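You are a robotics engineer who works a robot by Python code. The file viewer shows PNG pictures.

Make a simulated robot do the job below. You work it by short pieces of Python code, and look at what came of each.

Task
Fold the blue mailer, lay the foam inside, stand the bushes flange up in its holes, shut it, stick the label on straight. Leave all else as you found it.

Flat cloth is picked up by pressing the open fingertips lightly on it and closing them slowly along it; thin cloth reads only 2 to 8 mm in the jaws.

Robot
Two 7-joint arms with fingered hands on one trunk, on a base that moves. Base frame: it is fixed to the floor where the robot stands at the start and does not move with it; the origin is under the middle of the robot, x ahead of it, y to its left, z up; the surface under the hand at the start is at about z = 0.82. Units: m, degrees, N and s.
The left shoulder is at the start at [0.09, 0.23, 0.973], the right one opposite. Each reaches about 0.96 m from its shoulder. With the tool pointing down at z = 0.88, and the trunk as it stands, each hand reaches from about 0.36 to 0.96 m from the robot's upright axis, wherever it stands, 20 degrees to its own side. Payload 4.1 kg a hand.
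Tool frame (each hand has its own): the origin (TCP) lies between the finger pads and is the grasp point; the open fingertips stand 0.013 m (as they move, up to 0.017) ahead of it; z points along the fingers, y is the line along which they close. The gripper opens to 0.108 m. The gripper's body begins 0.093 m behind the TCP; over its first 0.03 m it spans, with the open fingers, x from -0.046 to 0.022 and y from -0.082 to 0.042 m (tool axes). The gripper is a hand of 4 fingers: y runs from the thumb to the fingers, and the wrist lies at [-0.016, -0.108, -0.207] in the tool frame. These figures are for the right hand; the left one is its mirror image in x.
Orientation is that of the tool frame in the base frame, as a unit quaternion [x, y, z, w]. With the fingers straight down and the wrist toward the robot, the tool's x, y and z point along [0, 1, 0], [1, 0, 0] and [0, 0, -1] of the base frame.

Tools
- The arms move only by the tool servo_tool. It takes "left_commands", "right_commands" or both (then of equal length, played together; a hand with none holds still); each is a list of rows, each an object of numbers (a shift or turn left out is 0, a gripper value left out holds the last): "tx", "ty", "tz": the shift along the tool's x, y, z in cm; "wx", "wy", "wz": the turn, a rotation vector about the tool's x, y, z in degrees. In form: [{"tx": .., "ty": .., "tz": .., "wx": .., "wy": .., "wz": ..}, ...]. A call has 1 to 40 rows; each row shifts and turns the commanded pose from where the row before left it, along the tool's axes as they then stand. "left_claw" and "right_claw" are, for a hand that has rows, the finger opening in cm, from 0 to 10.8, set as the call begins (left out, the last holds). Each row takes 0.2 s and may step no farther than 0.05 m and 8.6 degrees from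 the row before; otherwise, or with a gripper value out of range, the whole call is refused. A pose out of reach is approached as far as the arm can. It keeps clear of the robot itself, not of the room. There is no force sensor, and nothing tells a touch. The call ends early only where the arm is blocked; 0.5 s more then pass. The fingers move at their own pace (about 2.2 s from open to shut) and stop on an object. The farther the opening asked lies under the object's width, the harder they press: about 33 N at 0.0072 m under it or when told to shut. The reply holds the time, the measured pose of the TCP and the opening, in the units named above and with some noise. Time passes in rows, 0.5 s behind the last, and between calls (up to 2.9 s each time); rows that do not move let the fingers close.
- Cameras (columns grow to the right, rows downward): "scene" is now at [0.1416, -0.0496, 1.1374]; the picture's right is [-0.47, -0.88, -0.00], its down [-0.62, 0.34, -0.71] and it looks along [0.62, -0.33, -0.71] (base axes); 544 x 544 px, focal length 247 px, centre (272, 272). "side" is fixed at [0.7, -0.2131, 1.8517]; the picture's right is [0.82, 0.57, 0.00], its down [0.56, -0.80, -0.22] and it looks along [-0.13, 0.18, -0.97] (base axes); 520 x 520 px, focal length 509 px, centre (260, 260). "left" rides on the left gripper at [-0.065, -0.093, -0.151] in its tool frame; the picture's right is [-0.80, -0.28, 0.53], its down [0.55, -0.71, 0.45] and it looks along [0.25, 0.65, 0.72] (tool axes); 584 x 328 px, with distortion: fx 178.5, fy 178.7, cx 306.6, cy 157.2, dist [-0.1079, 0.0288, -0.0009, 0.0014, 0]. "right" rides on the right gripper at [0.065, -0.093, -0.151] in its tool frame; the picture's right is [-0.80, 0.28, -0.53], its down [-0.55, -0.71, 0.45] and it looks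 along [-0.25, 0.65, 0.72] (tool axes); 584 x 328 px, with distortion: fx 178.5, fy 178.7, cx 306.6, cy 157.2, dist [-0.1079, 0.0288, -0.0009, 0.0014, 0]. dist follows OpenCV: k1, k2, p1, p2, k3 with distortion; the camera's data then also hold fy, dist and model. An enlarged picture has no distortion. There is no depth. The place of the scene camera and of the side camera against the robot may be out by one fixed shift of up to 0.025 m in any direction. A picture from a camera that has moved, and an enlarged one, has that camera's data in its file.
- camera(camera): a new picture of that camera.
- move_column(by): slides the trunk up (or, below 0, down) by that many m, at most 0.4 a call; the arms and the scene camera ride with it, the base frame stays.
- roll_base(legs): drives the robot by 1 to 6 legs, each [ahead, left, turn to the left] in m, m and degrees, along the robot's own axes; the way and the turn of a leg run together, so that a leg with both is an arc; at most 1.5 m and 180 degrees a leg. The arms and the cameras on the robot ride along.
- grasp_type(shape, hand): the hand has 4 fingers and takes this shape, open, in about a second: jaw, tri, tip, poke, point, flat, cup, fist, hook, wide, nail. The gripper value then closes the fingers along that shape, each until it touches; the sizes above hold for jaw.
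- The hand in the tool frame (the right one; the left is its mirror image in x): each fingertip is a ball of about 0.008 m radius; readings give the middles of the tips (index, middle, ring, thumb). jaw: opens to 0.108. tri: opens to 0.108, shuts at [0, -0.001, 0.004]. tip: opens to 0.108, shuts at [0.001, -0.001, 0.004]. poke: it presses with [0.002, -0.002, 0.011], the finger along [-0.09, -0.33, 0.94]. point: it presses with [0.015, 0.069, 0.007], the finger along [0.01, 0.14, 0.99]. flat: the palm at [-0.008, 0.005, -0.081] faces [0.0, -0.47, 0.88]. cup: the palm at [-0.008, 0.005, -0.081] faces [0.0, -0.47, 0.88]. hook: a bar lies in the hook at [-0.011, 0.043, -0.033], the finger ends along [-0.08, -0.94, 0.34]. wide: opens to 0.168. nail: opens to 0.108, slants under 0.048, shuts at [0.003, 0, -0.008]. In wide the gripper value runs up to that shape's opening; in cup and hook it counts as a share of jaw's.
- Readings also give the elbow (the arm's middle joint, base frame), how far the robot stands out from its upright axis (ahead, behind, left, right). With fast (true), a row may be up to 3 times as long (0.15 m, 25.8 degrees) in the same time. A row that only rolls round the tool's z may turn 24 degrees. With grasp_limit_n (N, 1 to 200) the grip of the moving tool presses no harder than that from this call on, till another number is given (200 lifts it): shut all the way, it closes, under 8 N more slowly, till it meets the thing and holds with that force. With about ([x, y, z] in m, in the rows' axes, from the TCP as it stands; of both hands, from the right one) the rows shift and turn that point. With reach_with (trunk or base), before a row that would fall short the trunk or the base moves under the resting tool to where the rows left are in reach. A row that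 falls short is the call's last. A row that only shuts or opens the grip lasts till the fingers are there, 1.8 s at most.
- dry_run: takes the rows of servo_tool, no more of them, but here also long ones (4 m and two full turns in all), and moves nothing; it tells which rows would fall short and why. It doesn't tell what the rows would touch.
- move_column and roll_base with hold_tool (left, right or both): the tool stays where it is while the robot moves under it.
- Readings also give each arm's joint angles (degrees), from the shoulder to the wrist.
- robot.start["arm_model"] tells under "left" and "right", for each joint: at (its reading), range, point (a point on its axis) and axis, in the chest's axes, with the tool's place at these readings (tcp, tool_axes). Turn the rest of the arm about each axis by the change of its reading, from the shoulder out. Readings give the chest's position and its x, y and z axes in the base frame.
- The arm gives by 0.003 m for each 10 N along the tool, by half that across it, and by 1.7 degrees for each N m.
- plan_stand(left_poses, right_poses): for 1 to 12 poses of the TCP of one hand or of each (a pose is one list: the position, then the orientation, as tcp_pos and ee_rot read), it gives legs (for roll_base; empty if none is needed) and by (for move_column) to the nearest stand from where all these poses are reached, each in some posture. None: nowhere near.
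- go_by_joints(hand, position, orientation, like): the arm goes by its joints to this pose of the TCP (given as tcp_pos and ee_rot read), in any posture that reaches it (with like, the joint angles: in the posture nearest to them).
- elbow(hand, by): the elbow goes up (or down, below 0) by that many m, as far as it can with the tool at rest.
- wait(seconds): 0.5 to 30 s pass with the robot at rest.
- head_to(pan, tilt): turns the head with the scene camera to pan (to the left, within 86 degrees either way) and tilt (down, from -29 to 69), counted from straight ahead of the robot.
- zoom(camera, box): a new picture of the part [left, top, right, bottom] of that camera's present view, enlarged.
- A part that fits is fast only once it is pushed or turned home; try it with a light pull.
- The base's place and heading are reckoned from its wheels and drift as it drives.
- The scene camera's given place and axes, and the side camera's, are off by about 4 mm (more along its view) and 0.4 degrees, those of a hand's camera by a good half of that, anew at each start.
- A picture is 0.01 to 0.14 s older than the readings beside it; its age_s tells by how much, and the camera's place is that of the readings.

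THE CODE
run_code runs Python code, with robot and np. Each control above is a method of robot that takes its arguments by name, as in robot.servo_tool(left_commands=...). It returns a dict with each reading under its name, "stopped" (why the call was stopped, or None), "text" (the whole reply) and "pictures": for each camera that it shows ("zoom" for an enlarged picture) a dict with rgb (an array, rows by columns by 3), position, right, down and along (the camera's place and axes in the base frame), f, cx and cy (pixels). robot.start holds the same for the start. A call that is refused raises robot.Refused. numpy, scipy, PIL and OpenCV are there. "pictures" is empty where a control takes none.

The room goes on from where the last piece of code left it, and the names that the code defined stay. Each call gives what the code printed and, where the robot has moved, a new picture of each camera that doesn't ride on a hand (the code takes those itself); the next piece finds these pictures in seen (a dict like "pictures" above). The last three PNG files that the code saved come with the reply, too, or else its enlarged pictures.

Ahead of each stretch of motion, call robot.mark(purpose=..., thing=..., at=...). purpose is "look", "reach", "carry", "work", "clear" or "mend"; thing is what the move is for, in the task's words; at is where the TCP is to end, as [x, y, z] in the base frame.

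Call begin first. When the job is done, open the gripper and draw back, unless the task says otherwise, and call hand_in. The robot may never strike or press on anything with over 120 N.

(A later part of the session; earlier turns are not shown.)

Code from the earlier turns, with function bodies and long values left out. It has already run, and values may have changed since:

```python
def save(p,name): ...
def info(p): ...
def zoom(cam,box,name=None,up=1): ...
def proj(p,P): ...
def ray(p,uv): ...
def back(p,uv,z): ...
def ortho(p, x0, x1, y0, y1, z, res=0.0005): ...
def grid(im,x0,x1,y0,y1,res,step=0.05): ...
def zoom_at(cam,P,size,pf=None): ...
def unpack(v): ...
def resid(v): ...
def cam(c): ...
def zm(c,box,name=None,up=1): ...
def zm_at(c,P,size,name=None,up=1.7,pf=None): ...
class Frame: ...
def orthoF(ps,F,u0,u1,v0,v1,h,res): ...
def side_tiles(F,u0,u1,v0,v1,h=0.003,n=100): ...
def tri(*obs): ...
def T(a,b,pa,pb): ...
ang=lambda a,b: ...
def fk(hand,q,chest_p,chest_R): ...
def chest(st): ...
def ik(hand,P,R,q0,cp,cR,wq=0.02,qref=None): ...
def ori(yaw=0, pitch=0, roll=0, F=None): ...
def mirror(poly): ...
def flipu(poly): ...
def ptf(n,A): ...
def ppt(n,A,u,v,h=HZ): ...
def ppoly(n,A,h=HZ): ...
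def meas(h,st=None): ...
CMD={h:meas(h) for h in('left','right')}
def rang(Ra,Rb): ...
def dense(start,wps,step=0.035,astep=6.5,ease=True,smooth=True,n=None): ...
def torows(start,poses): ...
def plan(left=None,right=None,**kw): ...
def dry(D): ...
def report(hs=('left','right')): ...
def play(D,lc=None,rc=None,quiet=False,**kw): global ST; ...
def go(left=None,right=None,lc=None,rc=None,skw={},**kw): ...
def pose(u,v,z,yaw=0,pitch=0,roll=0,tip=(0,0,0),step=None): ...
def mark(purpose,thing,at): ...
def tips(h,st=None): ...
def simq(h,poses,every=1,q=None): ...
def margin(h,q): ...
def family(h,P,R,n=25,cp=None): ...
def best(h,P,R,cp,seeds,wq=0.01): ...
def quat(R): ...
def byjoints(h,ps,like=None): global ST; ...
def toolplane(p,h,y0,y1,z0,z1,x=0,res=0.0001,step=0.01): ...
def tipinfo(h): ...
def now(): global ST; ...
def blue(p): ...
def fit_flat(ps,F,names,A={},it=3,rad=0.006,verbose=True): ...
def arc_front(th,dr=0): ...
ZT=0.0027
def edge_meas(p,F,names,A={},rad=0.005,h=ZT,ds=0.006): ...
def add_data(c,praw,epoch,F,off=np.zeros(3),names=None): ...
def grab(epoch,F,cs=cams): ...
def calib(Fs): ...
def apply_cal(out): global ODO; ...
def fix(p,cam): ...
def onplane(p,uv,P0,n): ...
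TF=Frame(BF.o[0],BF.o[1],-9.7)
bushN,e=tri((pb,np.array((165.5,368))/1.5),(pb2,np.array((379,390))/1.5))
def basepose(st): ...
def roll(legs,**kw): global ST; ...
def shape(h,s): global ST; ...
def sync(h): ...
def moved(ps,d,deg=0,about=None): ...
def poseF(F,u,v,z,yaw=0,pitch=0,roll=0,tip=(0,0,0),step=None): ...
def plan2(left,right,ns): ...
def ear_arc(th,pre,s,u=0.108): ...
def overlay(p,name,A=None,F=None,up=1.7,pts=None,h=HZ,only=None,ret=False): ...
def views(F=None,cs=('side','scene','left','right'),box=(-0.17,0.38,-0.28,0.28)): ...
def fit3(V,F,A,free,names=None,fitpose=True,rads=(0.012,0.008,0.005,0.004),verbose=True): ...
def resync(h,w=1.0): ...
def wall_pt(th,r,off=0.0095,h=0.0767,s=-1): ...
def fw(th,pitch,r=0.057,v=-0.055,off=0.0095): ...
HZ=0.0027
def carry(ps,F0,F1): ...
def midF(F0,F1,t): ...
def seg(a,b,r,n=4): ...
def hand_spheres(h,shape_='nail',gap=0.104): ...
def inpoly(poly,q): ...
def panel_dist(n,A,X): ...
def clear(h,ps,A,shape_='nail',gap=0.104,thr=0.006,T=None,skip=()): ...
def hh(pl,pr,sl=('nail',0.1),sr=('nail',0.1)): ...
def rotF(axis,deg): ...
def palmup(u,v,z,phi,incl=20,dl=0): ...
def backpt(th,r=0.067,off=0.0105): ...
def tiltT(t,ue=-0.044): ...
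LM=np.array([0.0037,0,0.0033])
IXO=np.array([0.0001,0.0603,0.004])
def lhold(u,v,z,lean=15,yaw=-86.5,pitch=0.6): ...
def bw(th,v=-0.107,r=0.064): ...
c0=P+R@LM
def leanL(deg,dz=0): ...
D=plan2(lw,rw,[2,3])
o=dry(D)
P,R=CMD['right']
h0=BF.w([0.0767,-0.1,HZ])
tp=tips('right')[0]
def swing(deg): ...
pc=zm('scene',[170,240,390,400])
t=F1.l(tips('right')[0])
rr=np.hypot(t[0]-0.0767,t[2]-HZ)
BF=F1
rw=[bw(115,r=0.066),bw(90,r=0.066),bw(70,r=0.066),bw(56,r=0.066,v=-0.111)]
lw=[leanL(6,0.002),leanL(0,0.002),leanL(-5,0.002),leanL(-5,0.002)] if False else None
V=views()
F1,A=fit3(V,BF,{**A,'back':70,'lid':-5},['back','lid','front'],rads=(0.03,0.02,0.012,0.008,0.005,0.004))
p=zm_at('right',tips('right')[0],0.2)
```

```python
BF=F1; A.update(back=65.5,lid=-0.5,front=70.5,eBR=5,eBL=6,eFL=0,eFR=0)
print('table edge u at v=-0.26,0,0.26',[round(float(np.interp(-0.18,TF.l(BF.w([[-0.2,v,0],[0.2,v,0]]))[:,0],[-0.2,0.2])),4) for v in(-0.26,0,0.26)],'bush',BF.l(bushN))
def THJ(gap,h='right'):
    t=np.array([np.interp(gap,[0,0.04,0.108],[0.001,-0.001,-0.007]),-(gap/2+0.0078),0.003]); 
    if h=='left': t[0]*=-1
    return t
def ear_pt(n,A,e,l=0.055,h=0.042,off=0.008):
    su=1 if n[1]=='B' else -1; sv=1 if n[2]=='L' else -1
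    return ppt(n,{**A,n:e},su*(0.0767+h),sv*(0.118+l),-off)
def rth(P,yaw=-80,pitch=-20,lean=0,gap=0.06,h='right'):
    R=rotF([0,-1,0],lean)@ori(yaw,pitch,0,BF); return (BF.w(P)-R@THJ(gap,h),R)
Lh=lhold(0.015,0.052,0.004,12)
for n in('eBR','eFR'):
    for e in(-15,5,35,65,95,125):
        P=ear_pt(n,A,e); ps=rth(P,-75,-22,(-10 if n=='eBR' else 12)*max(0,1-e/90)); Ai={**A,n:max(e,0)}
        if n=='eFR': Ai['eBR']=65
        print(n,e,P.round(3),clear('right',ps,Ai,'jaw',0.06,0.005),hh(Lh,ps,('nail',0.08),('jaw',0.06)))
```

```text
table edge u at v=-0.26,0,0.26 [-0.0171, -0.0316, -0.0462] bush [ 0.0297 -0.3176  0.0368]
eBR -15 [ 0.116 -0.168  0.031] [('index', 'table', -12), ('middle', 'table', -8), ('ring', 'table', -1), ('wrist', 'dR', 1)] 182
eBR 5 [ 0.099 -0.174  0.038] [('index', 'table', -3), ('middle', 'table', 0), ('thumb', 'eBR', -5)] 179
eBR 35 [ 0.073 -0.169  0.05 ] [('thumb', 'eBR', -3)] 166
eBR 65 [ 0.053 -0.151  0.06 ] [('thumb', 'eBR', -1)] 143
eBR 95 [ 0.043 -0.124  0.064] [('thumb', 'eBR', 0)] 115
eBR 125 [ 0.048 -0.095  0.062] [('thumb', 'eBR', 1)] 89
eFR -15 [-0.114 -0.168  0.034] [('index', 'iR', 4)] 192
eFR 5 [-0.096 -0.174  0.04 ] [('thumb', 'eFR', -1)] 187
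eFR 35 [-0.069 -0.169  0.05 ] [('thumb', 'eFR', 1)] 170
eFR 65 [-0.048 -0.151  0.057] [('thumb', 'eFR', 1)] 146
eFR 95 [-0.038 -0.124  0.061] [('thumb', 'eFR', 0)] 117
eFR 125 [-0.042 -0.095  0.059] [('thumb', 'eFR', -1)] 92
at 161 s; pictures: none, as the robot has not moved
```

```python
import inspect
V=views()
print(V.keys() if isinstance(V,dict) else type(V))
report(); tipinfo('left'); tipinfo('right')
```

```text
<class 'list'>
left BF [0.0123 0.0159 0.0109] err mm [-2.5 -2.3  8.1] deg [1.1 0.5 0.5] gap 0.102 nail q [23.5, 35.4, -72.3, 106.3, 2.4, -37.0, -4.4] elbow [-0.26  0.41  0.25]
right BF [ 0.1061 -0.0986  0.1075] err mm [-0.5 -0.6 -0.6] deg [-0.1  0.1  0. ] gap 0.1051 nail q [15.8, 13.1, -13.1, 101.2, 47.3, -84.2, 108.7] elbow [-0.28 -0.33  0.19]
left [[-0.0002, 0.0604, 0.0027], [0.0104, -0.0036, -0.0516], [0.0071, -0.0586, 0.0023]]
   BF [[0.0195, -0.0441, 0.0098], [-0.007, 0.0187, 0.0599], [0.0137, 0.0749, 0.0115]]
right [[0.0001, 0.0614, 0.0032], [-0.01, -0.0043, -0.0509], [-0.0068, -0.0609, 0.0024]]
   BF [[0.1238, -0.1117, 0.0501], [0.0927, -0.1468, 0.1218], [0.0824, -0.0804, 0.161]]
at 161 s; pictures: 699_zoom.png, 700_zoom.png, 701_zoom.png
```

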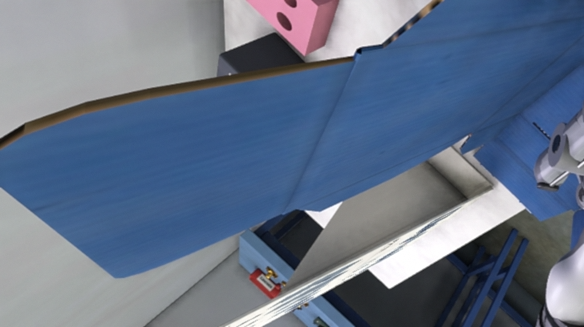

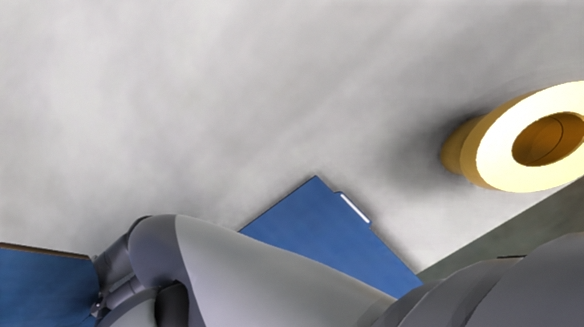

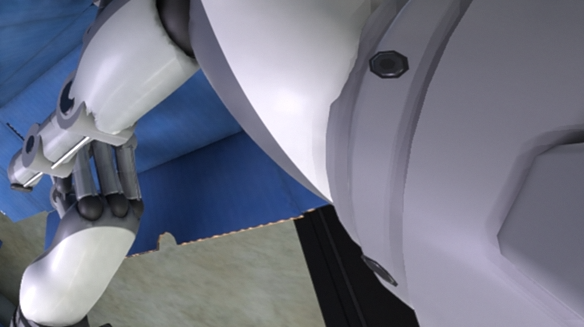

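```python
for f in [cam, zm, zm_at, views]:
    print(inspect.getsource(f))
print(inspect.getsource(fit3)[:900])
p=cam('scene'); overlay(p,'a.png',A,h=ZT,up=2)
p=cam('side'); overlay(p,'b.png',A,h=ZT,up=2)
```

```text
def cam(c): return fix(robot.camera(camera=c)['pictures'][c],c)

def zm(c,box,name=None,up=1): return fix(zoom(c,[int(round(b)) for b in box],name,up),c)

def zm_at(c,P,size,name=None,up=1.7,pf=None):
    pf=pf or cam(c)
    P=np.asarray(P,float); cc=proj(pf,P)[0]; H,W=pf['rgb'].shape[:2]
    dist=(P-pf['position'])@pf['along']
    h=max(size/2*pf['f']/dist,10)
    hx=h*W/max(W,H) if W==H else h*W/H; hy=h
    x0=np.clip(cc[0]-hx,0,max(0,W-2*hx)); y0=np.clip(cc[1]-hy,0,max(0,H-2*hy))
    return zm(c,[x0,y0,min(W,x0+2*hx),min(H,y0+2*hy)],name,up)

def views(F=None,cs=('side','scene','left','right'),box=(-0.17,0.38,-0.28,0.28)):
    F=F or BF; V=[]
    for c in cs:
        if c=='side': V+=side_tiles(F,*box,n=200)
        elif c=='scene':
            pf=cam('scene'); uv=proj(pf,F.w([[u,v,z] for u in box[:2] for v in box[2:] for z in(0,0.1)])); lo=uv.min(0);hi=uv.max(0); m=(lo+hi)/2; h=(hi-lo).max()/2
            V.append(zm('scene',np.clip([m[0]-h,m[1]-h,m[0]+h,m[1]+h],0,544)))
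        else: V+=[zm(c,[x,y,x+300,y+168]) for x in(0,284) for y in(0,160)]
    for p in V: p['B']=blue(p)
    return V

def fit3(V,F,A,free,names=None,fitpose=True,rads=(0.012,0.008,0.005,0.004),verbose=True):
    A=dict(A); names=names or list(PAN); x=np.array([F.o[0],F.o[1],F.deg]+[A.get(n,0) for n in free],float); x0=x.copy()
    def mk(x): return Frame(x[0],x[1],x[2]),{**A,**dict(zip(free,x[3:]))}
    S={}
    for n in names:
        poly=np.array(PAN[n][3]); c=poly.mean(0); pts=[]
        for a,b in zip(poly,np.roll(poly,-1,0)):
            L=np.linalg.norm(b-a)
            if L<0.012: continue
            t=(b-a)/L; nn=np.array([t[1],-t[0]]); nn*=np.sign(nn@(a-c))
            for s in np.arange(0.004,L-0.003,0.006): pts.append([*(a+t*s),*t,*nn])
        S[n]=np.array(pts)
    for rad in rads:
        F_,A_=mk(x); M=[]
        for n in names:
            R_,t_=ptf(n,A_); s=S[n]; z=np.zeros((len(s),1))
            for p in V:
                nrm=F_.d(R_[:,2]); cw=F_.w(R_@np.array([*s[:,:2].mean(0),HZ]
at 161 s; pictures: a.png, b.png
```

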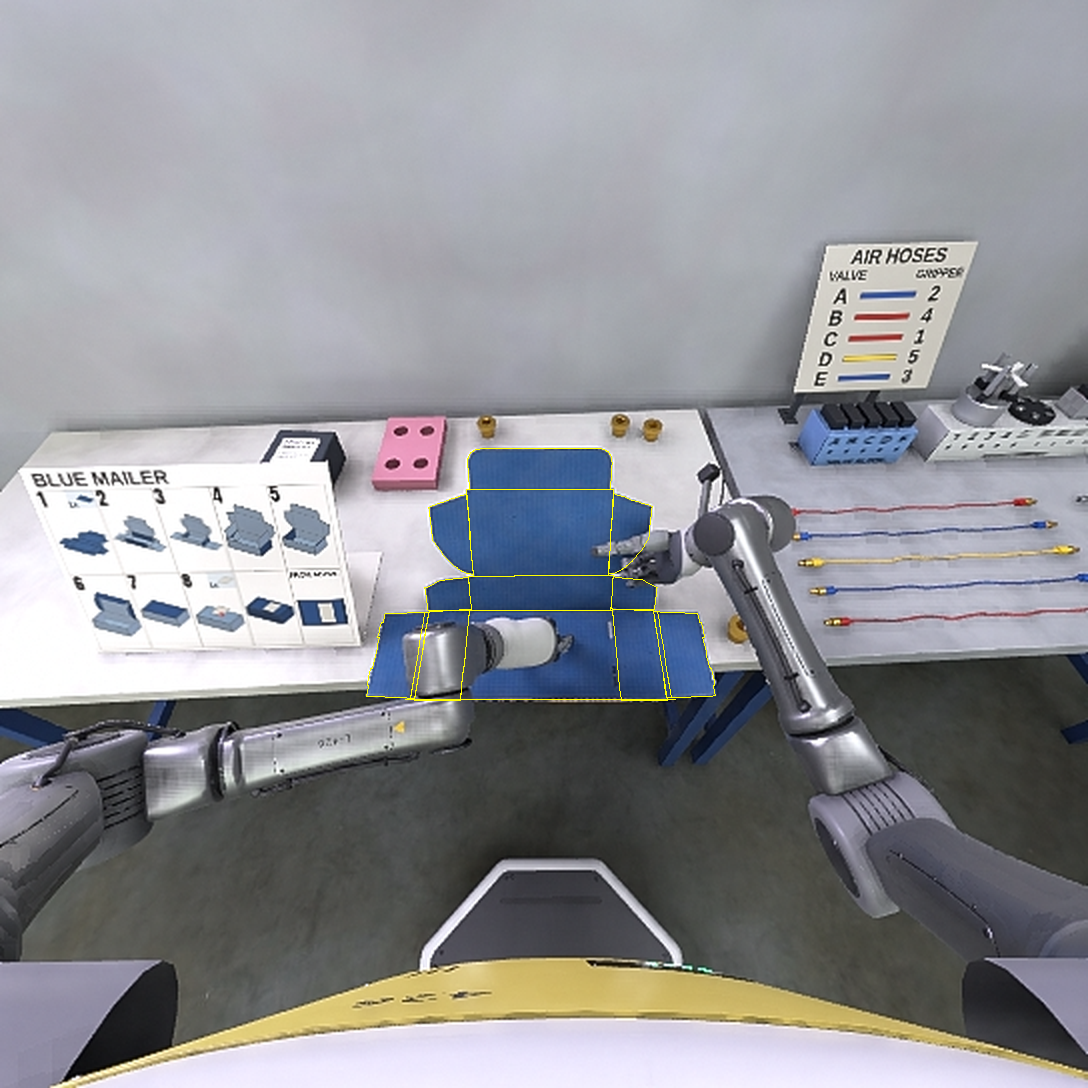

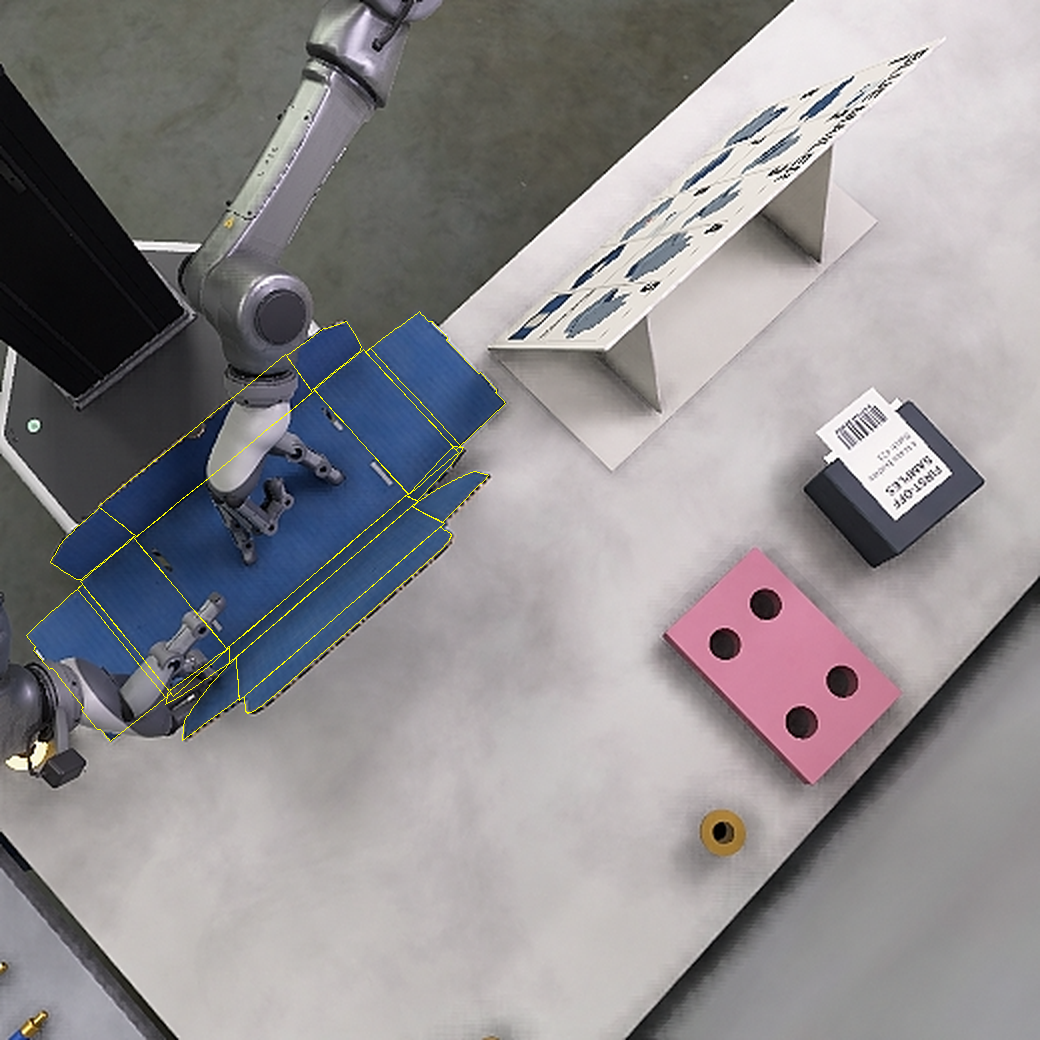

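```python
def pup(P,psi=0,phi=10,incl=15,tip=None,h='right'):
    """fingers point inboard, thumb on top; psi turns the fingers toward +u; phi leans the thumb toward the robot"""
    s=1 if h=='right' else -1
    R=rotF([0,0,1],-s*psi)@rotF([0,-1,0],phi)@ori(-s*90,-(90-incl),0,BF)
    t=np.array(IXO if tip is None else tip,float)
    return (BF.w(P)-R@t,R)
print(IXO,LM)
PL=meas('left')
for n,psi in(('eBR',0),('eFR',10)):
    for e in(-12,5,30,60,90,110,127):
        P=ear_pt(n,A,e,l=0.056,h=0.040)
        ps=pup(P,psi,15,13); A_={**A,n:max(e,A[n])}
        if n=='eFR': A_['eBR']=66
        print(n,e,P.round(3),clear('right',ps,A_,'nail',0.105,0.008),hh(PL,ps))
```

```text
[0.0001 0.0603 0.004 ] [0.0037 0.     0.0033]
eBR -12 [ 0.113 -0.171  0.03 ] [] 142
eBR 5 [ 0.099 -0.175  0.037] [('index', 'eBR', 0)] 140
eBR 30 [ 0.076 -0.172  0.047] [('index', 'eBR', 0)] 127
eBR 60 [ 0.054 -0.155  0.057] [('index', 'eBR', 0)] 105
eBR 90 [ 0.042 -0.129  0.062] [('index', 'eBR', 0)] 80
eBR 110 [ 0.042 -0.109  0.062] [('index', 'eBR', 0)] 63
eBR 127 [ 0.047 -0.093  0.06 ] [('index', 'eBR', 0)] 52
eFR -12 [-0.111 -0.171  0.033] [] 147
eFR 5 [-0.095 -0.175  0.038] [('index', 'eFR', 0)] 144
eFR 30 [-0.072 -0.172  0.047] [('index', 'eFR', 0)] 131
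eFR 60 [-0.049 -0.155  0.055] [('index', 'eFR', 0)] 107
eFR 90 [-0.037 -0.129  0.059] [('index', 'eFR', 0)] 78
eFR 110 [-0.037 -0.109  0.059] [('index', 'eFR', 0)] 60
eFR 127 [-0.042 -0.093  0.057] [('index', 'eFR', 0)] 48
at 161 s; pictures: none, as the robot has not moved
```

```python
sync('right')
W=[pup([0.121,-0.150,0.046],0,20,12)+(0.025,),pup([0.114,-0.172,0.036],0,16,13)+(0.02,)]
for e in(5,30,60,90,110,127):
    W.append(pup(ear_pt('eBR',A,e,l=0.056,h=0.040),0,15,13)+(0.018 if e<120 else 0.012,))
D=plan(right=W)
for i,ps in enumerate(D['right']):
    print(i,BF.l(ps[0]+ps[1]@IXO).round(3),[c for c in clear('right',ps,A,'nail',0.105,0.007) if not(c[1]=='eBR' and i>5)])
simq('right',D['right'],3); dry(D)
```

```text
0 [ 0.123 -0.124  0.05 ] []
1 [ 0.121 -0.146  0.047] []
2 [ 0.117 -0.168  0.038] []
3 [ 0.103 -0.174  0.036] [('index', 'eBR', 4)]
4 [ 0.085 -0.174  0.042] [('index', 'eBR', -5)]
5 [ 0.07  -0.169  0.05 ] []
6 [ 0.056 -0.159  0.056] []
7 [ 0.048 -0.144  0.06 ] []
8 [ 0.042 -0.127  0.062] []
9 [ 0.042 -0.109  0.062] []
10 [ 0.045 -0.097  0.061] []
11 [ 0.047 -0.093  0.06 ] []
0 [ 15.  14. -11. 101.  49. -83. 106.] 0.0 0.0 elb [-0.29 -0.34  0.19] wr [ 0.04 -0.29  0.25]
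3 [ 12.  18.  -7. 101.  55. -85. 103.] 0.0 0.0 elb [-0.31 -0.36  0.19] wr [ 0.03 -0.34  0.24]
6 [  6.  17.  -8. 112.  53. -88. 108.] 0.0 0.0 elb [-0.35 -0.36  0.18] wr [-0.01 -0.33  0.26]
9 [  5.  13. -13. 115.  48. -88. 113.] 0.0 0.0 elb [-0.35 -0.33  0.17] wr [-0.03 -0.28  0.26]
11 [  6.  12. -14. 114.  46. -87. 113.] 0.0 0.0 elb [-0.35 -0.32  0.17] wr [-0.02 -0.26  0.26]
every row is in reach
right fingertips at the last pose, as now bent (base frame): [[0.38, -0.256, 0.88], [0.342, -0.286, 0.95], [0.323, -0.29, 0.951], [0.348, -0.222, 0.993]]
at 161 s; pictures: scene, side
```

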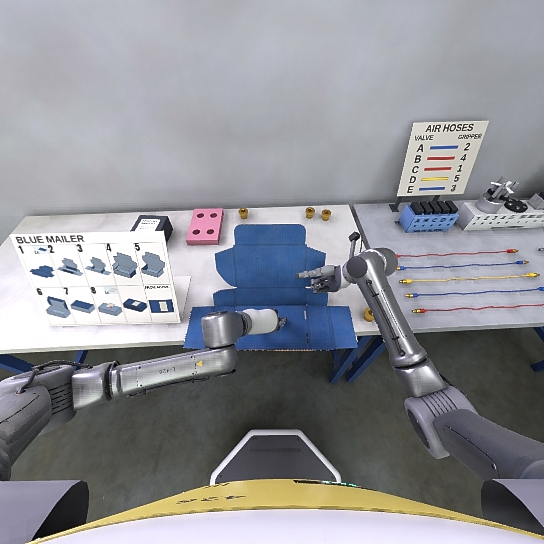

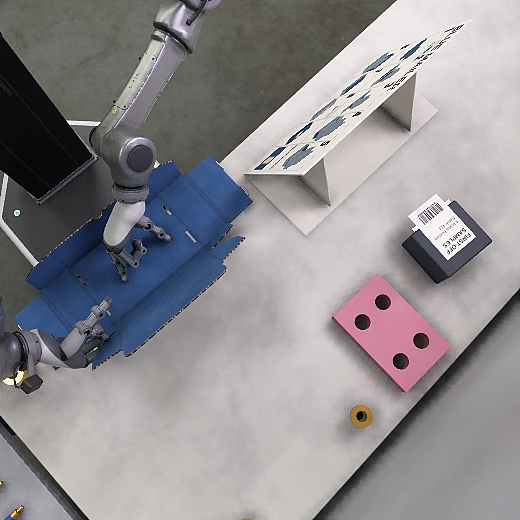

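```python
CMD['right']=(CMD['right'][0]+BF.d([0.0005,0.0006,0.0006]),CMD['right'][1])
D=plan(right=W)
mark('work','mailer: back right ear',W[-1][0])
play(D)
tipinfo('right')
zm_at('side',BF.w([0.03,-0.13,0.04]),0.3,'a.png'); zm_at('scene',BF.w([0.03,-0.13,0.04]),0.3,'b.png')
```

```text
t 163.8 rows 12
right BF [ 0.0303 -0.0833  0.1191] err mm [-0.9 -0.1  1.2] deg [-0.1  0.2 -0.2] gap 0.1034 nail q [6.2, 11.9, -14.6, 114.8, 45.7, -87.0, 113.8] elbow [-0.35 -0.33  0.17]
right [[-0.0005, 0.0594, 0.004], [-0.01, -0.0043, -0.0509], [-0.0068, -0.0609, 0.0024]]
   BF [[0.0452, -0.0928, 0.0623], [0.0164, -0.1319, 0.1316], [0.0083, -0.0672, 0.174]]
at 164 s; pictures: scene, side, a.png, b.png
```

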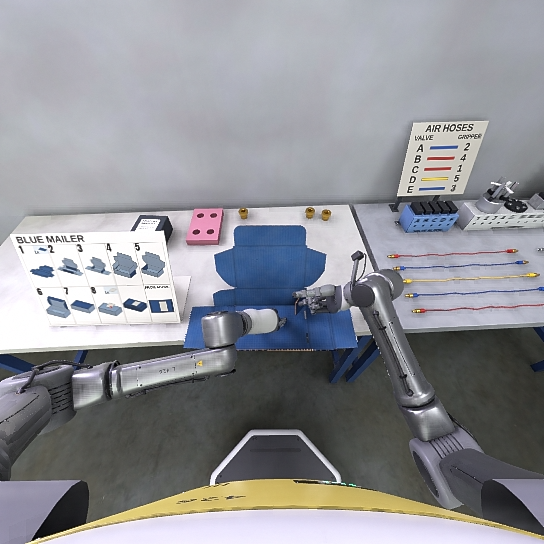

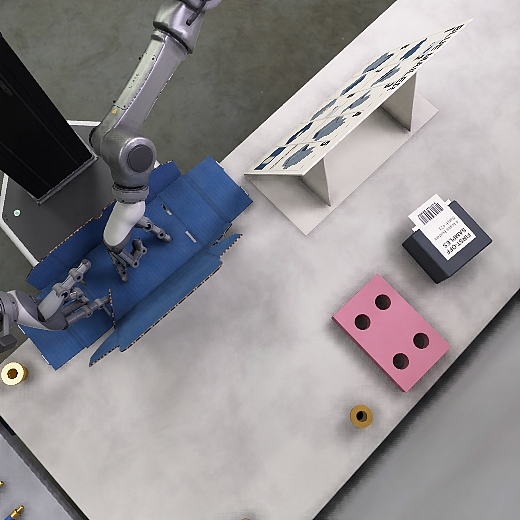

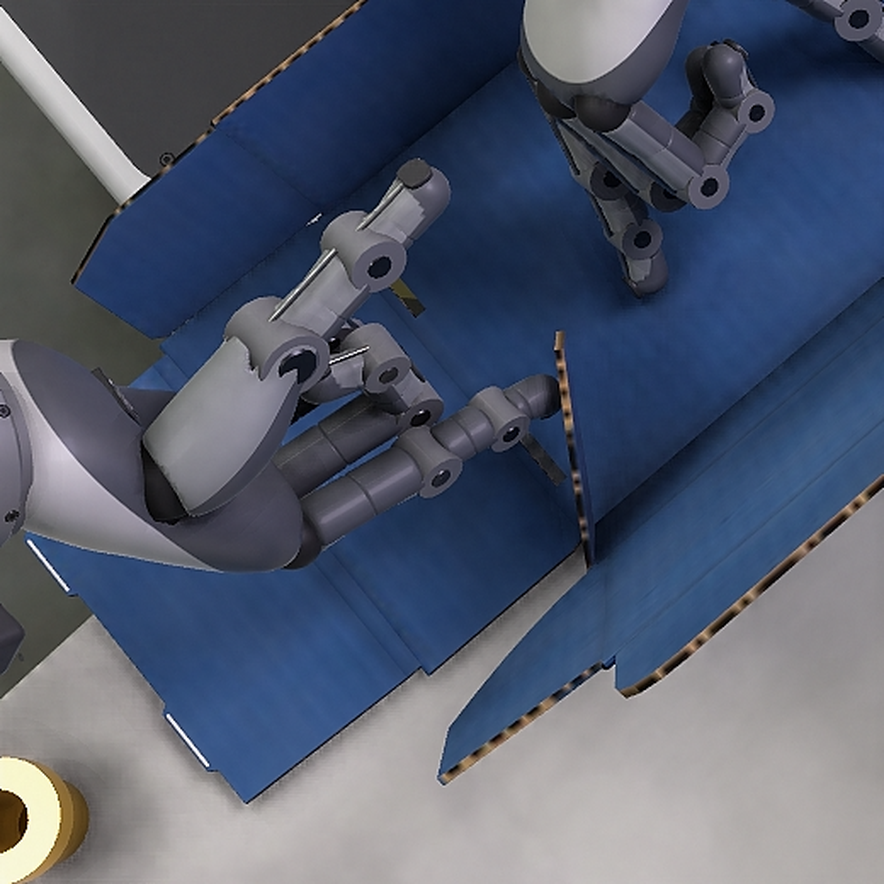

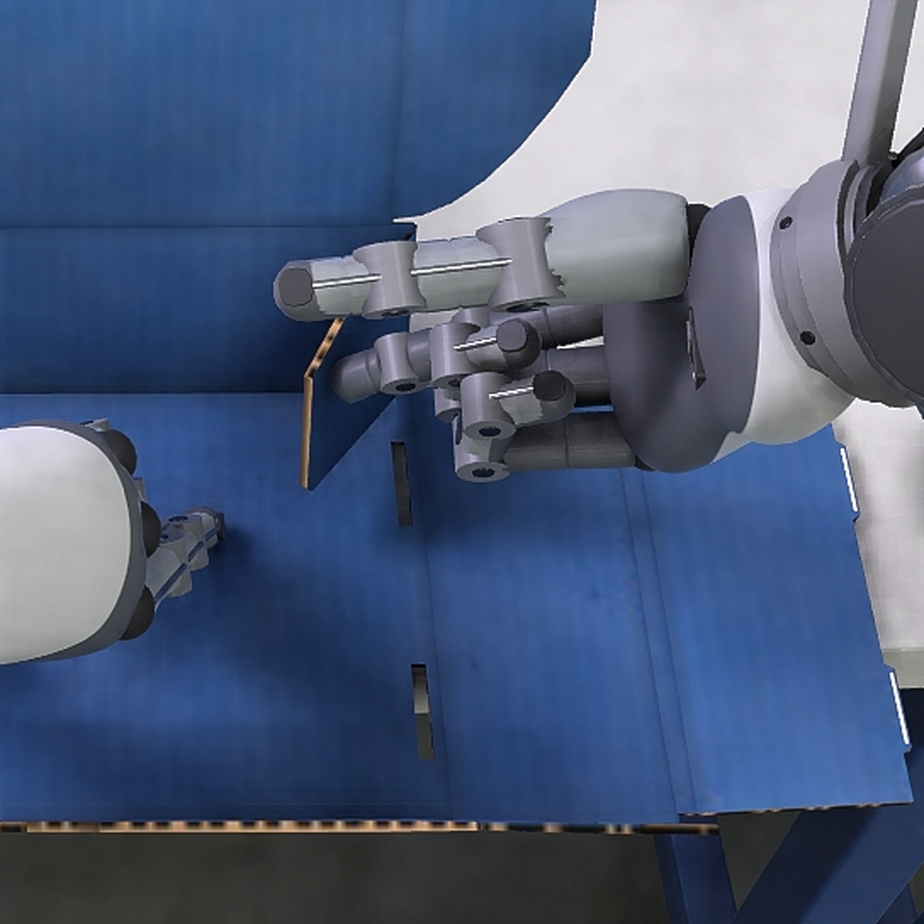

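```python
print([(j['range']) for j in robot.start['arm_model']['right']['joints']] if 'joints' in robot.start['arm_model']['right'] else robot.start['arm_model']['right'])
A['eBR']=66
W1=[pup([0.030,-0.150,0.068],0,12,14)+(0.03,),pup([-0.01,-0.192,0.068],3,8,16),pup([-0.085,-0.210,0.055],6,2,18),pup([-0.118,-0.195,0.040],8,0,18)+(0.025,),pup([-0.113,-0.174,0.034],8,0,18)+(0.02,)]
W2=[pup(ear_pt('eFR',A,e,l=0.056,h=0.040),8,0,18)+(0.018 if e<120 else 0.012,) for e in(5,30,60,90,110,127)]
D=plan(right=W1+W2)
for i,ps in enumerate(D['right']):
    print(i,BF.l(ps[0]+ps[1]@IXO).round(3),[c for c in clear('right',ps,A,'nail',0.105,0.007)],hh(meas('left'),ps))
simq('right',D['right'],3)
print(robot.dry_run(right_commands=torows(CMD['right'],D['right']))['text'][:300])
```

```text
{'at': [-20.47, 90.37, 47.62, 126.79, 88.3, -80.13, 32.69], 'range': [[-66.0, 170.0], [-23.0, 147.0], [-147.0, 147.0], [2.0, 144.0], [-164.0, 164.0], [-115.0, 115.0], [-172.0, 172.0]], 'point': [[0.0671, -0.1637, 0.0008], [0.0595, -0.2369, 0.0023], [0.0478, -0.3511, 0.0052], [0.0484, -0.6201, 0.0271], [0.143, -0.5903, 0.0751], [0.3424, -0.5252, 0.1783], [0.3757, -0.5253, 0.1346]], 'axis': [[-0.0009, -0.9547, 0.2975], [-0.9379, 0.104, 0.331], [-0.1013, -0.9945, 0.0257], [-0.4692, 0.0705, 0.8803], [0.7632, 0.5339, 0.364], [0.4303, -0.8401, 0.3302], [0.6058, -0.0025, -0.7956]], 'slides': [False, False, False, False, False, False, False], 'tcp': [0.4516, -0.5097, -0.0281], 'tool_axes': [[-0.0006, 1.0, -0.0036], [1.0, 0.0006, 0.005], [0.005, -0.0036, -1.0]]}
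0 [ 0.045 -0.109  0.063] [('index', 'eBR', -7)] 65
1 [ 0.036 -0.137  0.067] [('index', 'eBR', -8)] 87
2 [ 0.02  -0.166  0.068] [] 111
3 [-0.008 -0.191  0.068] [] 135
4 [-0.044 -0.2    0.064] [] 149
5 [-0.08  -0.209  0.056] [] 162
6 [-0.106 -0.206  0.047] [] 162
7 [-0.118 -0.19   0.038] [] 150
8 [-0.112 -0.174  0.034] [] 132
9 [-0.095 -0.175  0.039] [('index', 'eFR', -5)] 128
10 [-0.079 -0.173  0.044] [('index', 'eFR', 2)] 124
11 [-0.063 -0.168  0.05 ] [] 119
12 [-0.051 -0.157  0.054] [] 108
13 [-0.041 -0.143  0.058] [] 92
14 [-0.037 -0.126  0.059] [] 75
15 [-0.037 -0.109  0.059] [] 60
16 [-0.04  -0.097  0.058] [] 51
17 [-0.042 -0.093  0.057] [] 48
0 [  6.  13. -13. 115.  48. -88. 114.] 0.0 0.0 elb [-0.35 -0.33  0.17] wr [-0.02 -0.28  0.27]
3 [  0.  19.  -6. 122.  54. -96. 118.] 0.0 0.0 elb [-0.39 -0.38  0.18] wr [-0.06 -0.35  0.28]
6 [-12.  19.  -6. 132.  52. -99. 123.] 0.0 0.0 elb [-0.47 -0.38  0.18] wr [-0.14 -0.35  0.27]
9 [-10.  16. -10. 130.  47. -98. 125.] 0.0 0.0 elb [-0.46 -0.36  0.17] wr [-0.13 -0.32  0.26]
12 [  -2.   15.  -11.  126.   47. -100.  129.] 0.0 0.0 elb [-0.41 -0.35  0.17] wr [-0.09 -0.3   0.28]
15 [   1.   11.  -16.  125.   43. -100.  132.] 0.0 0.0 elb [-0.39 -0.32  0.17] wr [-0.07 -0.25  0.28]
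17 [  0.  10. -18. 125.  41. -99. 133.] 0.0 0.0 elb [-0.39 -0.31  0.16] wr [-0.08 -0.24  0.28]
every row is in reach
right fingertips at the last pose, as now bent (base frame): [[0.293, -0.235, 0.878], [0.272, -0.262, 0.955], [0.253, -0.263, 0.961], [0.298, -0.199, 0.993]]
at 164 s; pictures: scene, side
```

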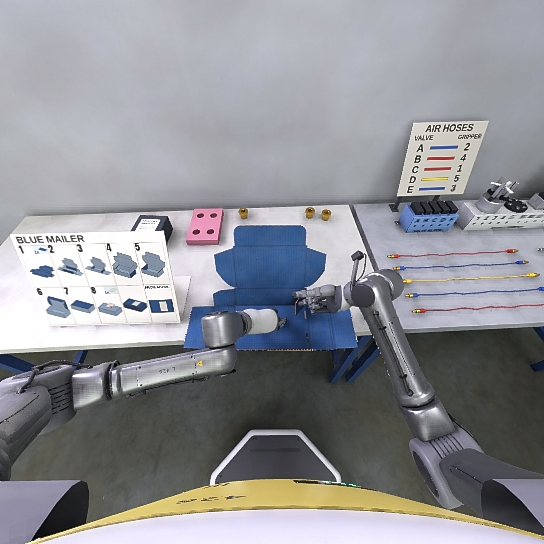

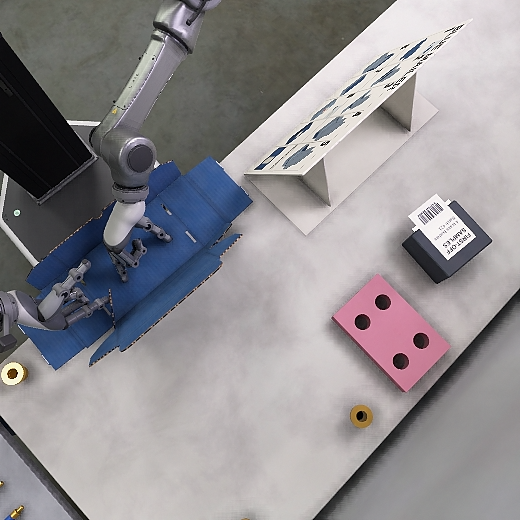

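```python
mark('work','mailer: front right ear',W2[-1][0])
play(D)
tipinfo('right')
V=views(); A['eFR']=127
F_,A_=fit3(V,BF,A,['front','back','eBR','eFR','eFL','eBL','lid'])
overlay(zm_at('side',BF.w([0.0,-0.13,0.04]),0.36),'a.png',A_,F_,h=ZT); overlay(zm_at('scene',BF.w([0.0,-0.13,0.04]),0.36),'b.png',A_,F_,h=ZT)
```

```text
t 167.8 rows 18
right BF [-0.0397 -0.0794  0.116 ] err mm [ 0.1 -1.3 -0.1] deg [ 0.1 -0.2 -0.3] gap 0.0994 nail q [0.7, 13.1, -20.3, 125.5, 42.1, -96.9, 135.9] elbow [-0.39 -0.33  0.17]
right [[0.0008, 0.0579, 0.004], [-0.01, -0.0043, -0.0509], [-0.0068, -0.0609, 0.0024]]
   BF [[-0.0406, -0.0934, 0.0597], [-0.0561, -0.1248, 0.1357], [-0.0439, -0.0577, 0.1732]]
pose [ 0.3544 -0.1539] -12.8 vs BF [ 0.0002 -0.    ] mad 0.42 {'front': (np.float64(68.6), 22), 'back': (np.float64(64.9), 8), 'eBR': (np.float64(61.9), 19), 'eFR': (np.float64(125.6), 16), 'eFL': (np.float64(-0.6), 16), 'eBL': (np.float64(5.7), 43), 'lid': (np.float64(-0.3), 5)}
at 177 s; pictures: scene, side, a.png, b.png
```

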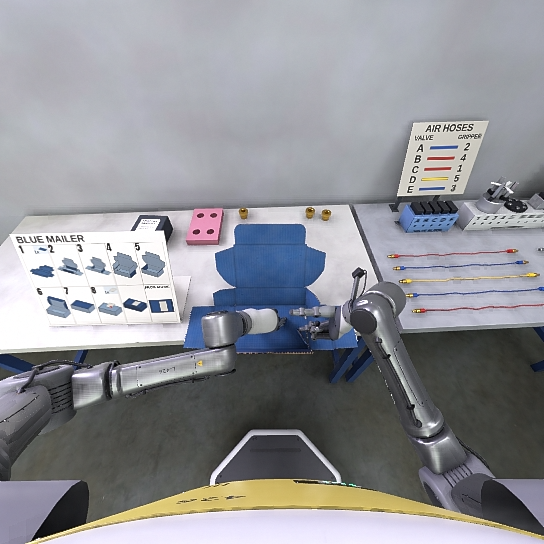

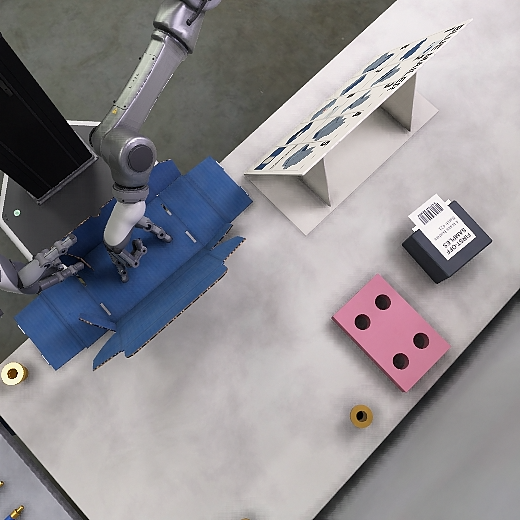

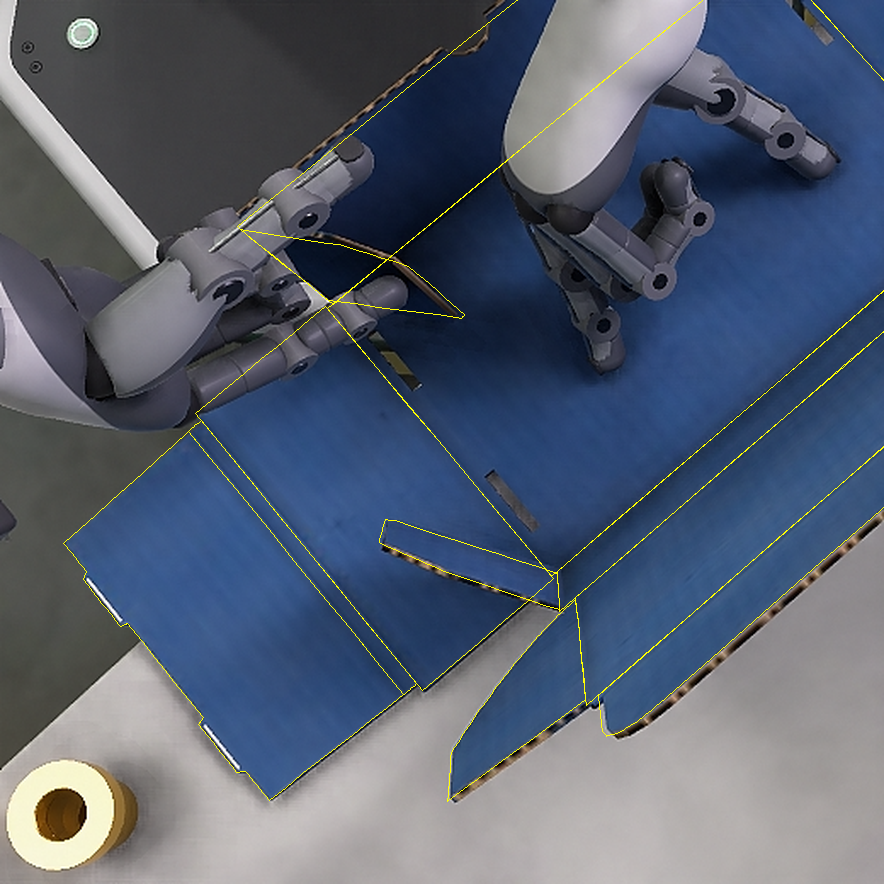

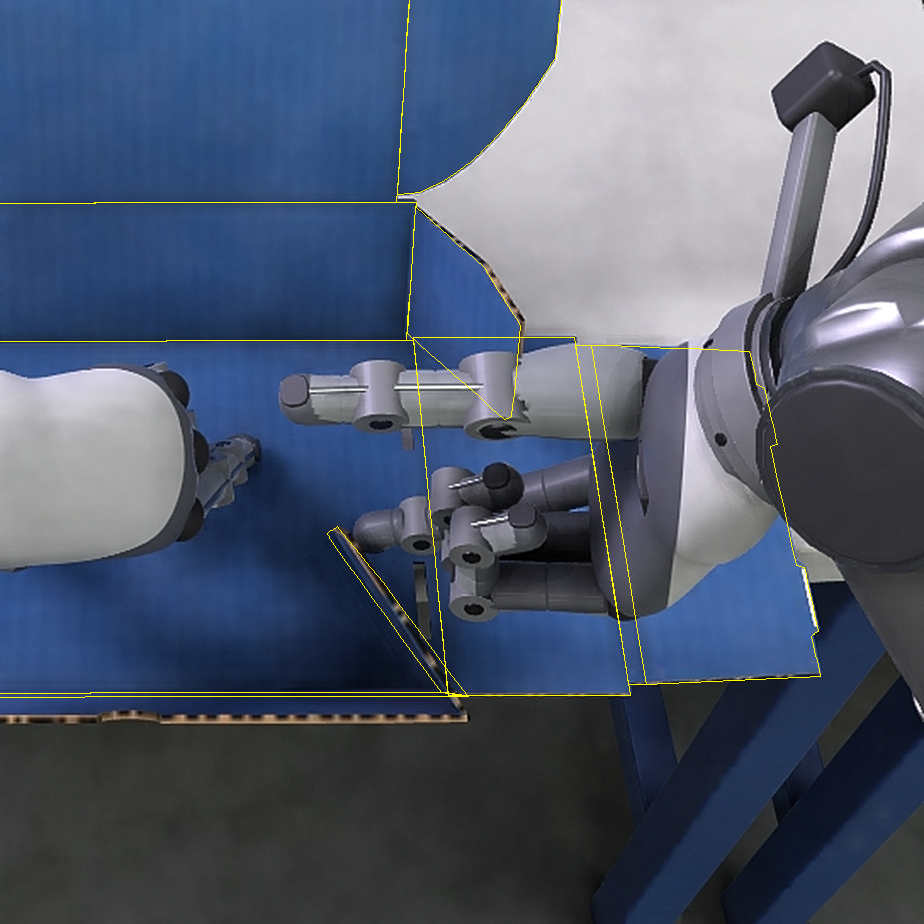

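```python
BF=F_; A.update(front=68,back=65,eBR=62,eFR=62,eFL=0,eBL=6)
def endA(th,phi,s='R',A0=None,sh=0.55):
    a=dict(A0 or A); a.update({'o'+s:th,'s'+s:min(phi*sh,phi-max(0,phi-90)*1.0 if phi>163 else 999),'i'+s:0}); a['i'+s]=phi-a['s'+s]; return a
def th_pt(th,phi,r,u=-0.052,s='R',off=0.008):
    sv=-1 if s=='R' else 1
    return ppt('i'+s,endA(th,phi,s),u,sv*(0.1967+r),-off)
def f_pt(th,hf,u=-0.052,s='R',off=0.008):
    sv=-1 if s=='R' else 1
    return ppt('o'+s,endA(th,0,s),u,sv*(0.121+hf),-off)
def thpose(P,incl,gap=0.06,h='right',lean=0,psi=0):
    return pup(P,psi,lean,incl,THJ(gap,h),h)
def idx_of(ps,gap,h='right'): return BF.l(ps[0]+ps[1]@np.array([0.009*(1 if h=='right' else -1),gap/2+0.008,0.004]))
L1=lhold(0.002,-0.098,0.004,6); L2=lhold(0.015,0.045,0.004,18)
print('L1',clear('left',(L1[0]+[0,0,0.007],L1[1]),endA(0,100),'nail',0.10,0.012))
for phi in(-3,20,50,80,100):
    P=th_pt(0,phi,0.052); ps=thpose(P,18)
    print(phi,P.round(3),'idx',idx_of(ps,0.06).round(3),clear('right',ps,endA(0,max(phi,0)),'jaw',0.06,0.008),hh(L1,ps,sr=('jaw',0.06)))
from scipy.optimize import brentq
for th in(0,20,40,55,70,80,90):
    P=th_pt(th,88,0.046)
    hf=brentq(lambda x:np.linalg.norm(f_pt(th,x)-P)-0.076,-0.02,0.069); d=f_pt(th,hf)-P; inc=np.degrees(np.arctan2(-d[1],-d[2]))
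    ps=thpose(P,max(inc,14))
    print(th,P.round(3),'hf',round(hf,3),'incl',round(inc,1),'idx',idx_of(ps,0.06).round(3),clear('right',ps,endA(th,88),'jaw',0.06,0.008,skip=('eFR','eBR')),hh(L2,ps,sr=('jaw',0.06)))
for phi,hf in((100,0.038),(120,0.036),(135,0.034),(150,0.032),(165,0.03),(180,0.028)):
    P=th_pt(90,phi,0.044); Q=f_pt(90,hf); d=Q-P; inc=np.degrees(np.arctan2(-d[1],-d[2])); gap=np.linalg.norm(d)-0.016
    ps=thpose(P,inc,gap); A2={**endA(90,phi),'front':88,'back':88,'eFR':90,'eBR':90}
    print(phi,P.round(3),'gap',round(gap,3),'incl',round(inc,1),clear('right',ps,A2,'jaw',gap,0.006),hh(L2,ps,sr=('jaw',gap)),clear('left',(L2[0]+[0,0,0.007],L2[1]),A2,'nail',0.1,0.012))
```

```text
L1 [('index', 'table', 3), ('index', 'oR', 0), ('thumb', 'table', 2), ('thumb', 'floor', -1)]
-3 [-0.052 -0.248 -0.011] idx [-0.04  -0.271 -0.083] [('thumb', 'iR', -6)] 92
20 [-0.052 -0.249  0.012] idx [-0.04  -0.272 -0.061] [('thumb', 'iR', -2)] 88
50 [-0.052 -0.238  0.039] idx [-0.04  -0.26  -0.034] [('thumb', 'iR', -1)] 79
80 [-0.052 -0.214  0.057] idx [-0.04  -0.237 -0.016] [('thumb', 'iR', -1)] 63
100 [-0.052 -0.195  0.061] idx [-0.04  -0.218 -0.011] [('thumb', 'iR', -1)] 50
0 [-0.052 -0.207  0.053] hf 0.041 incl -36.2 idx [-0.04  -0.224 -0.02 ] [('thumb', 'iR', -1)] 185
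20 [-0.052 -0.184  0.08 ] hf 0.041 incl -16.2 idx [-0.04  -0.202  0.006] [('thumb', 'iR', 0)] 169
40 [-0.052 -0.154  0.097] hf 0.041 incl 3.8 idx [-0.04  -0.172  0.023] [('index', 'oR', 6), ('middle', 'oR', 6), ('thumb', 'iR', 0)] 145
55 [-0.052 -0.129  0.102] hf 0.041 incl 18.8 idx [-0.04  -0.152  0.03 ] [('index', 'oR', -1), ('middle', 'oR', -1), ('ring', 'oR', 2), ('thumb', 'iR', 0)] 124
70 [-0.052 -0.103  0.101] hf 0.041 incl 33.8 idx [-0.04  -0.144  0.037] [('index', 'oR', -1), ('middle', 'oR', -1), ('ring', 'oR', 2), ('thumb', 'iR', 0)] 102
80 [-0.052 -0.086  0.096] hf 0.041 incl 43.8 idx [-0.04  -0.138  0.041] [('index', 'oR', -1), ('middle', 'oR', -1), ('ring', 'oR', 2), ('thumb', 'iR', 0)] 86
90 [-0.052 -0.07   0.088] hf 0.041 incl 53.8 idx [-0.04  -0.131  0.043] [('index', 'oR', -1), ('middle', 'oR', -1), ('ring', 'oR', 2), ('thumb', 'iR', 0)] 71
100 [-0.052 -0.07   0.078] gap 0.056 incl 58.4 [('index', 'eFR', 2), ('index', 'oR', -1), ('middle', 'eFR', 2), ('middle', 'oR', -1), ('ring', 'eFR', 4), ('ring', 'oR', 1), ('thumb', 'iR', 0)] 68 [('index', 'table', 3), ('index', 'floor', 0), ('thumb', 'table', 2), ('thumb', 'floor', -1), ('thumb', 'oL', 11)]
120 [-0.052 -0.071  0.062] gap 0.049 incl 69.1 [('index', 'eFR', 2), ('index', 'oR', -1), ('middle', 'eFR', 2), ('middle', 'oR', -1), ('ring', 'eFR', 4), ('ring', 'oR', 1), ('thumb', 'iR', 0)] 67 [('index', 'table', 3), ('index', 'floor', 0), ('thumb', 'table', 2), ('thumb', 'floor', -1), ('thumb', 'oL', 11)]
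135 [-0.052 -0.076  0.05 ] gap 0.041 incl 76.6 [('index', 'eFR', 3), ('index', 'oR', 0), ('middle', 'eFR', 3), ('middle', 'oR', 0), ('ring', 'eFR', 4), ('ring', 'oR', 1), ('thumb', 'iR', 0)] 70 [('index', 'table', 3), ('index', 'floor', 0), ('thumb', 'table', 2), ('thumb', 'floor', -1), ('thumb', 'oL', 11)]
150 [-0.052 -0.083  0.04 ] gap 0.033 incl 84.0 [('index', 'eFR', 3), ('index', 'oR', 0), ('middle', 'eFR', 3), ('middle', 'oR', 0), ('ring', 'front', 6), ('ring', 'eFR', 3), ('ring', 'oR', 0), ('thumb', 'iR', 0)] 74 [('index', 'table', 3), ('index', 'floor', 0), ('thumb', 'table', 2), ('thumb', 'floor', -1), ('thumb', 'oL', 11)]
165 [-0.052 -0.093  0.032] gap 0.023 incl 91.1 [('index', 'eFR', 3), ('index', 'oR', 0), ('middle', 'eFR', 3), ('middle', 'oR', 0), ('ring', 'front', 5), ('ring', 'eFR', 3), ('ring', 'oR', 0), ('thumb', 'iR', 0)] 55 [('index', 'table', 3), ('index', 'floor', 0), ('thumb', 'table', 2), ('thumb', 'floor', -1), ('thumb', 'oL', 11)]
180 [-0.052 -0.104  0.028] gap 0.012 incl 96.1 [('index', 'eFR', 3), ('index', 'oR', 0), ('middle', 'eFR', 3), ('middle', 'oR', 0), ('ring', 'front', 5), ('ring', 'eFR', 2), ('ring', 'oR', -1), ('thumb', 'iR', 0)] 40 [('index', 'table', 3), ('index', 'floor', 0), ('thumb', 'table', 2), ('thumb', 'floor', -1), ('thumb', 'oL', 11)]
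at 177 s; pictures: none, as the robot has not moved
```

```python
def lift(ps,dz): return (ps[0]+np.array([0,0,dz]),ps[1])
WR=[pup([-0.043,-0.150,0.058],6,0,17),pup([-0.046,-0.235,0.050],3,0,16),pup([-0.047,-0.292,0.022],0,0,15),pup([-0.047,-0.308,-0.030],0,0,14),pup([-0.047,-0.310,-0.060],0,0,14)]
WL=[CMD['left'],lhold(0.010,0.005,0.024,26),lhold(0.003,-0.075,0.026,11),lhold(0.002,-0.098,0.018,6),L1]
ns=[2,3,3,2,2]
D=plan2(WL,WR,ns)
for i,(pl,pr) in enumerate(zip(D['left'],D['right'])):
    print(i,BF.l(pr[0]+pr[1]@IXO).round(3),clear('right',pr,A,'nail',0.105,0.008),'|',BF.l(pl[0]+pl[1]@LM).round(3),[c for c in clear('left',pl,A,'nail',0.1,0.010) if c[1] not in('table','floor','oR')],hh(pl,pr))
simq('right',D['right'],4); simq('left',D['left'],4)
print(robot.dry_run(right_commands=torows(CMD['right'],D['right']),left_commands=torows(CMD['left'],D['left']))['text'][:300])
print(BF.l(WR[-1][0]+WR[-1][1]@THJ(0.108)), clear('right',WR[-1],A,'jaw',0.108,0.012))
```

```text
0 [-0.042 -0.121  0.058] [('index', 'eFR', -7)] | [0.019 0.019 0.002] [] 78
1 [-0.043 -0.15   0.058] [('index', 'eFR', -7)] | [0.019 0.019 0.002] [] 104
2 [-0.044 -0.18   0.057] [] | [0.018 0.017 0.007] [] 130
3 [-0.045 -0.209  0.054] [] | [0.014 0.012 0.018] [] 151
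4 [-0.046 -0.235  0.05 ] [] | [0.01  0.005 0.024] [] 168
5 [-0.047 -0.257  0.044] [] | [ 0.007 -0.016  0.025] [] 167
6 [-0.047 -0.277  0.035] [] | [ 0.004 -0.049  0.026] [] 152
7 [-0.047 -0.292  0.022] [] | [ 0.003 -0.075  0.026] [] 138
8 [-0.047 -0.302 -0.003] [] | [ 0.002 -0.09   0.023] [] 127
9 [-0.047 -0.308 -0.03 ] [] | [ 0.002 -0.098  0.018] [] 121
10 [-0.047 -0.309 -0.047] [] | [ 0.002 -0.098  0.012] [] 120
11 [-0.047 -0.31  -0.06 ] [] | [ 0.002 -0.098  0.004] [] 120
0 [  0.  16. -16. 125.  47. -97. 133.] 0.0 0.0 elb [-0.39 -0.35  0.17] wr [-0.08 -0.27  0.28]
4 [ -2.  25.  -3. 120.  63. -98. 119.] 0.0 0.0 elb [-0.4  -0.42  0.19] wr [-0.07 -0.39  0.27]
8 [ -2.  29.   1. 106.  68. -95. 104.] 0.0 0.0 elb [-0.41 -0.44  0.21] wr [-0.06 -0.46  0.21]
11 [ -1.  27.  -1.  96.  67. -90.  95.] 0.0 0.0 elb [-0.4  -0.43  0.2 ] wr [-0.06 -0.47  0.15]
0 [ 23.  35. -72. 104.   3. -34.  -5.] 0.0 0.0 elb [-0.26  0.41  0.25] wr [-0.09  0.12  0.18]
4 [ 30.  38. -76. 109.  15. -37.  -4.] 0.0 0.0 elb [-0.22  0.42  0.27] wr [-0.08  0.12  0.21]
8 [ 43.  26. -79. 101.  39. -43.  -3.] 0.0 0.0 elb [-0.15  0.33  0.29] wr [-0.02  0.02  0.23]
11 [ 43.  24. -80.  97.  43. -41.  -5.] 0.0 0.0 elb [-0.14  0.32  0.29] wr [-0.01  0.01  0.21]
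every row is in reach
left fingertips at the last pose, as now bent (base frame): [[0.32, -0.311, 0.825], [0.335, -0.245, 0.878], [0.352, -0.245, 0.889], [0.347, -0.194, 0.823]]
right fingertips at the last pose, as now bent (base frame): [[0.242, -0.443, 0.766], [0.222, -0.481, 0.834], [0.204, -0.4
[-0.0541 -0.2814  0.0587] []
at 179 s; pictures: scene, side
```

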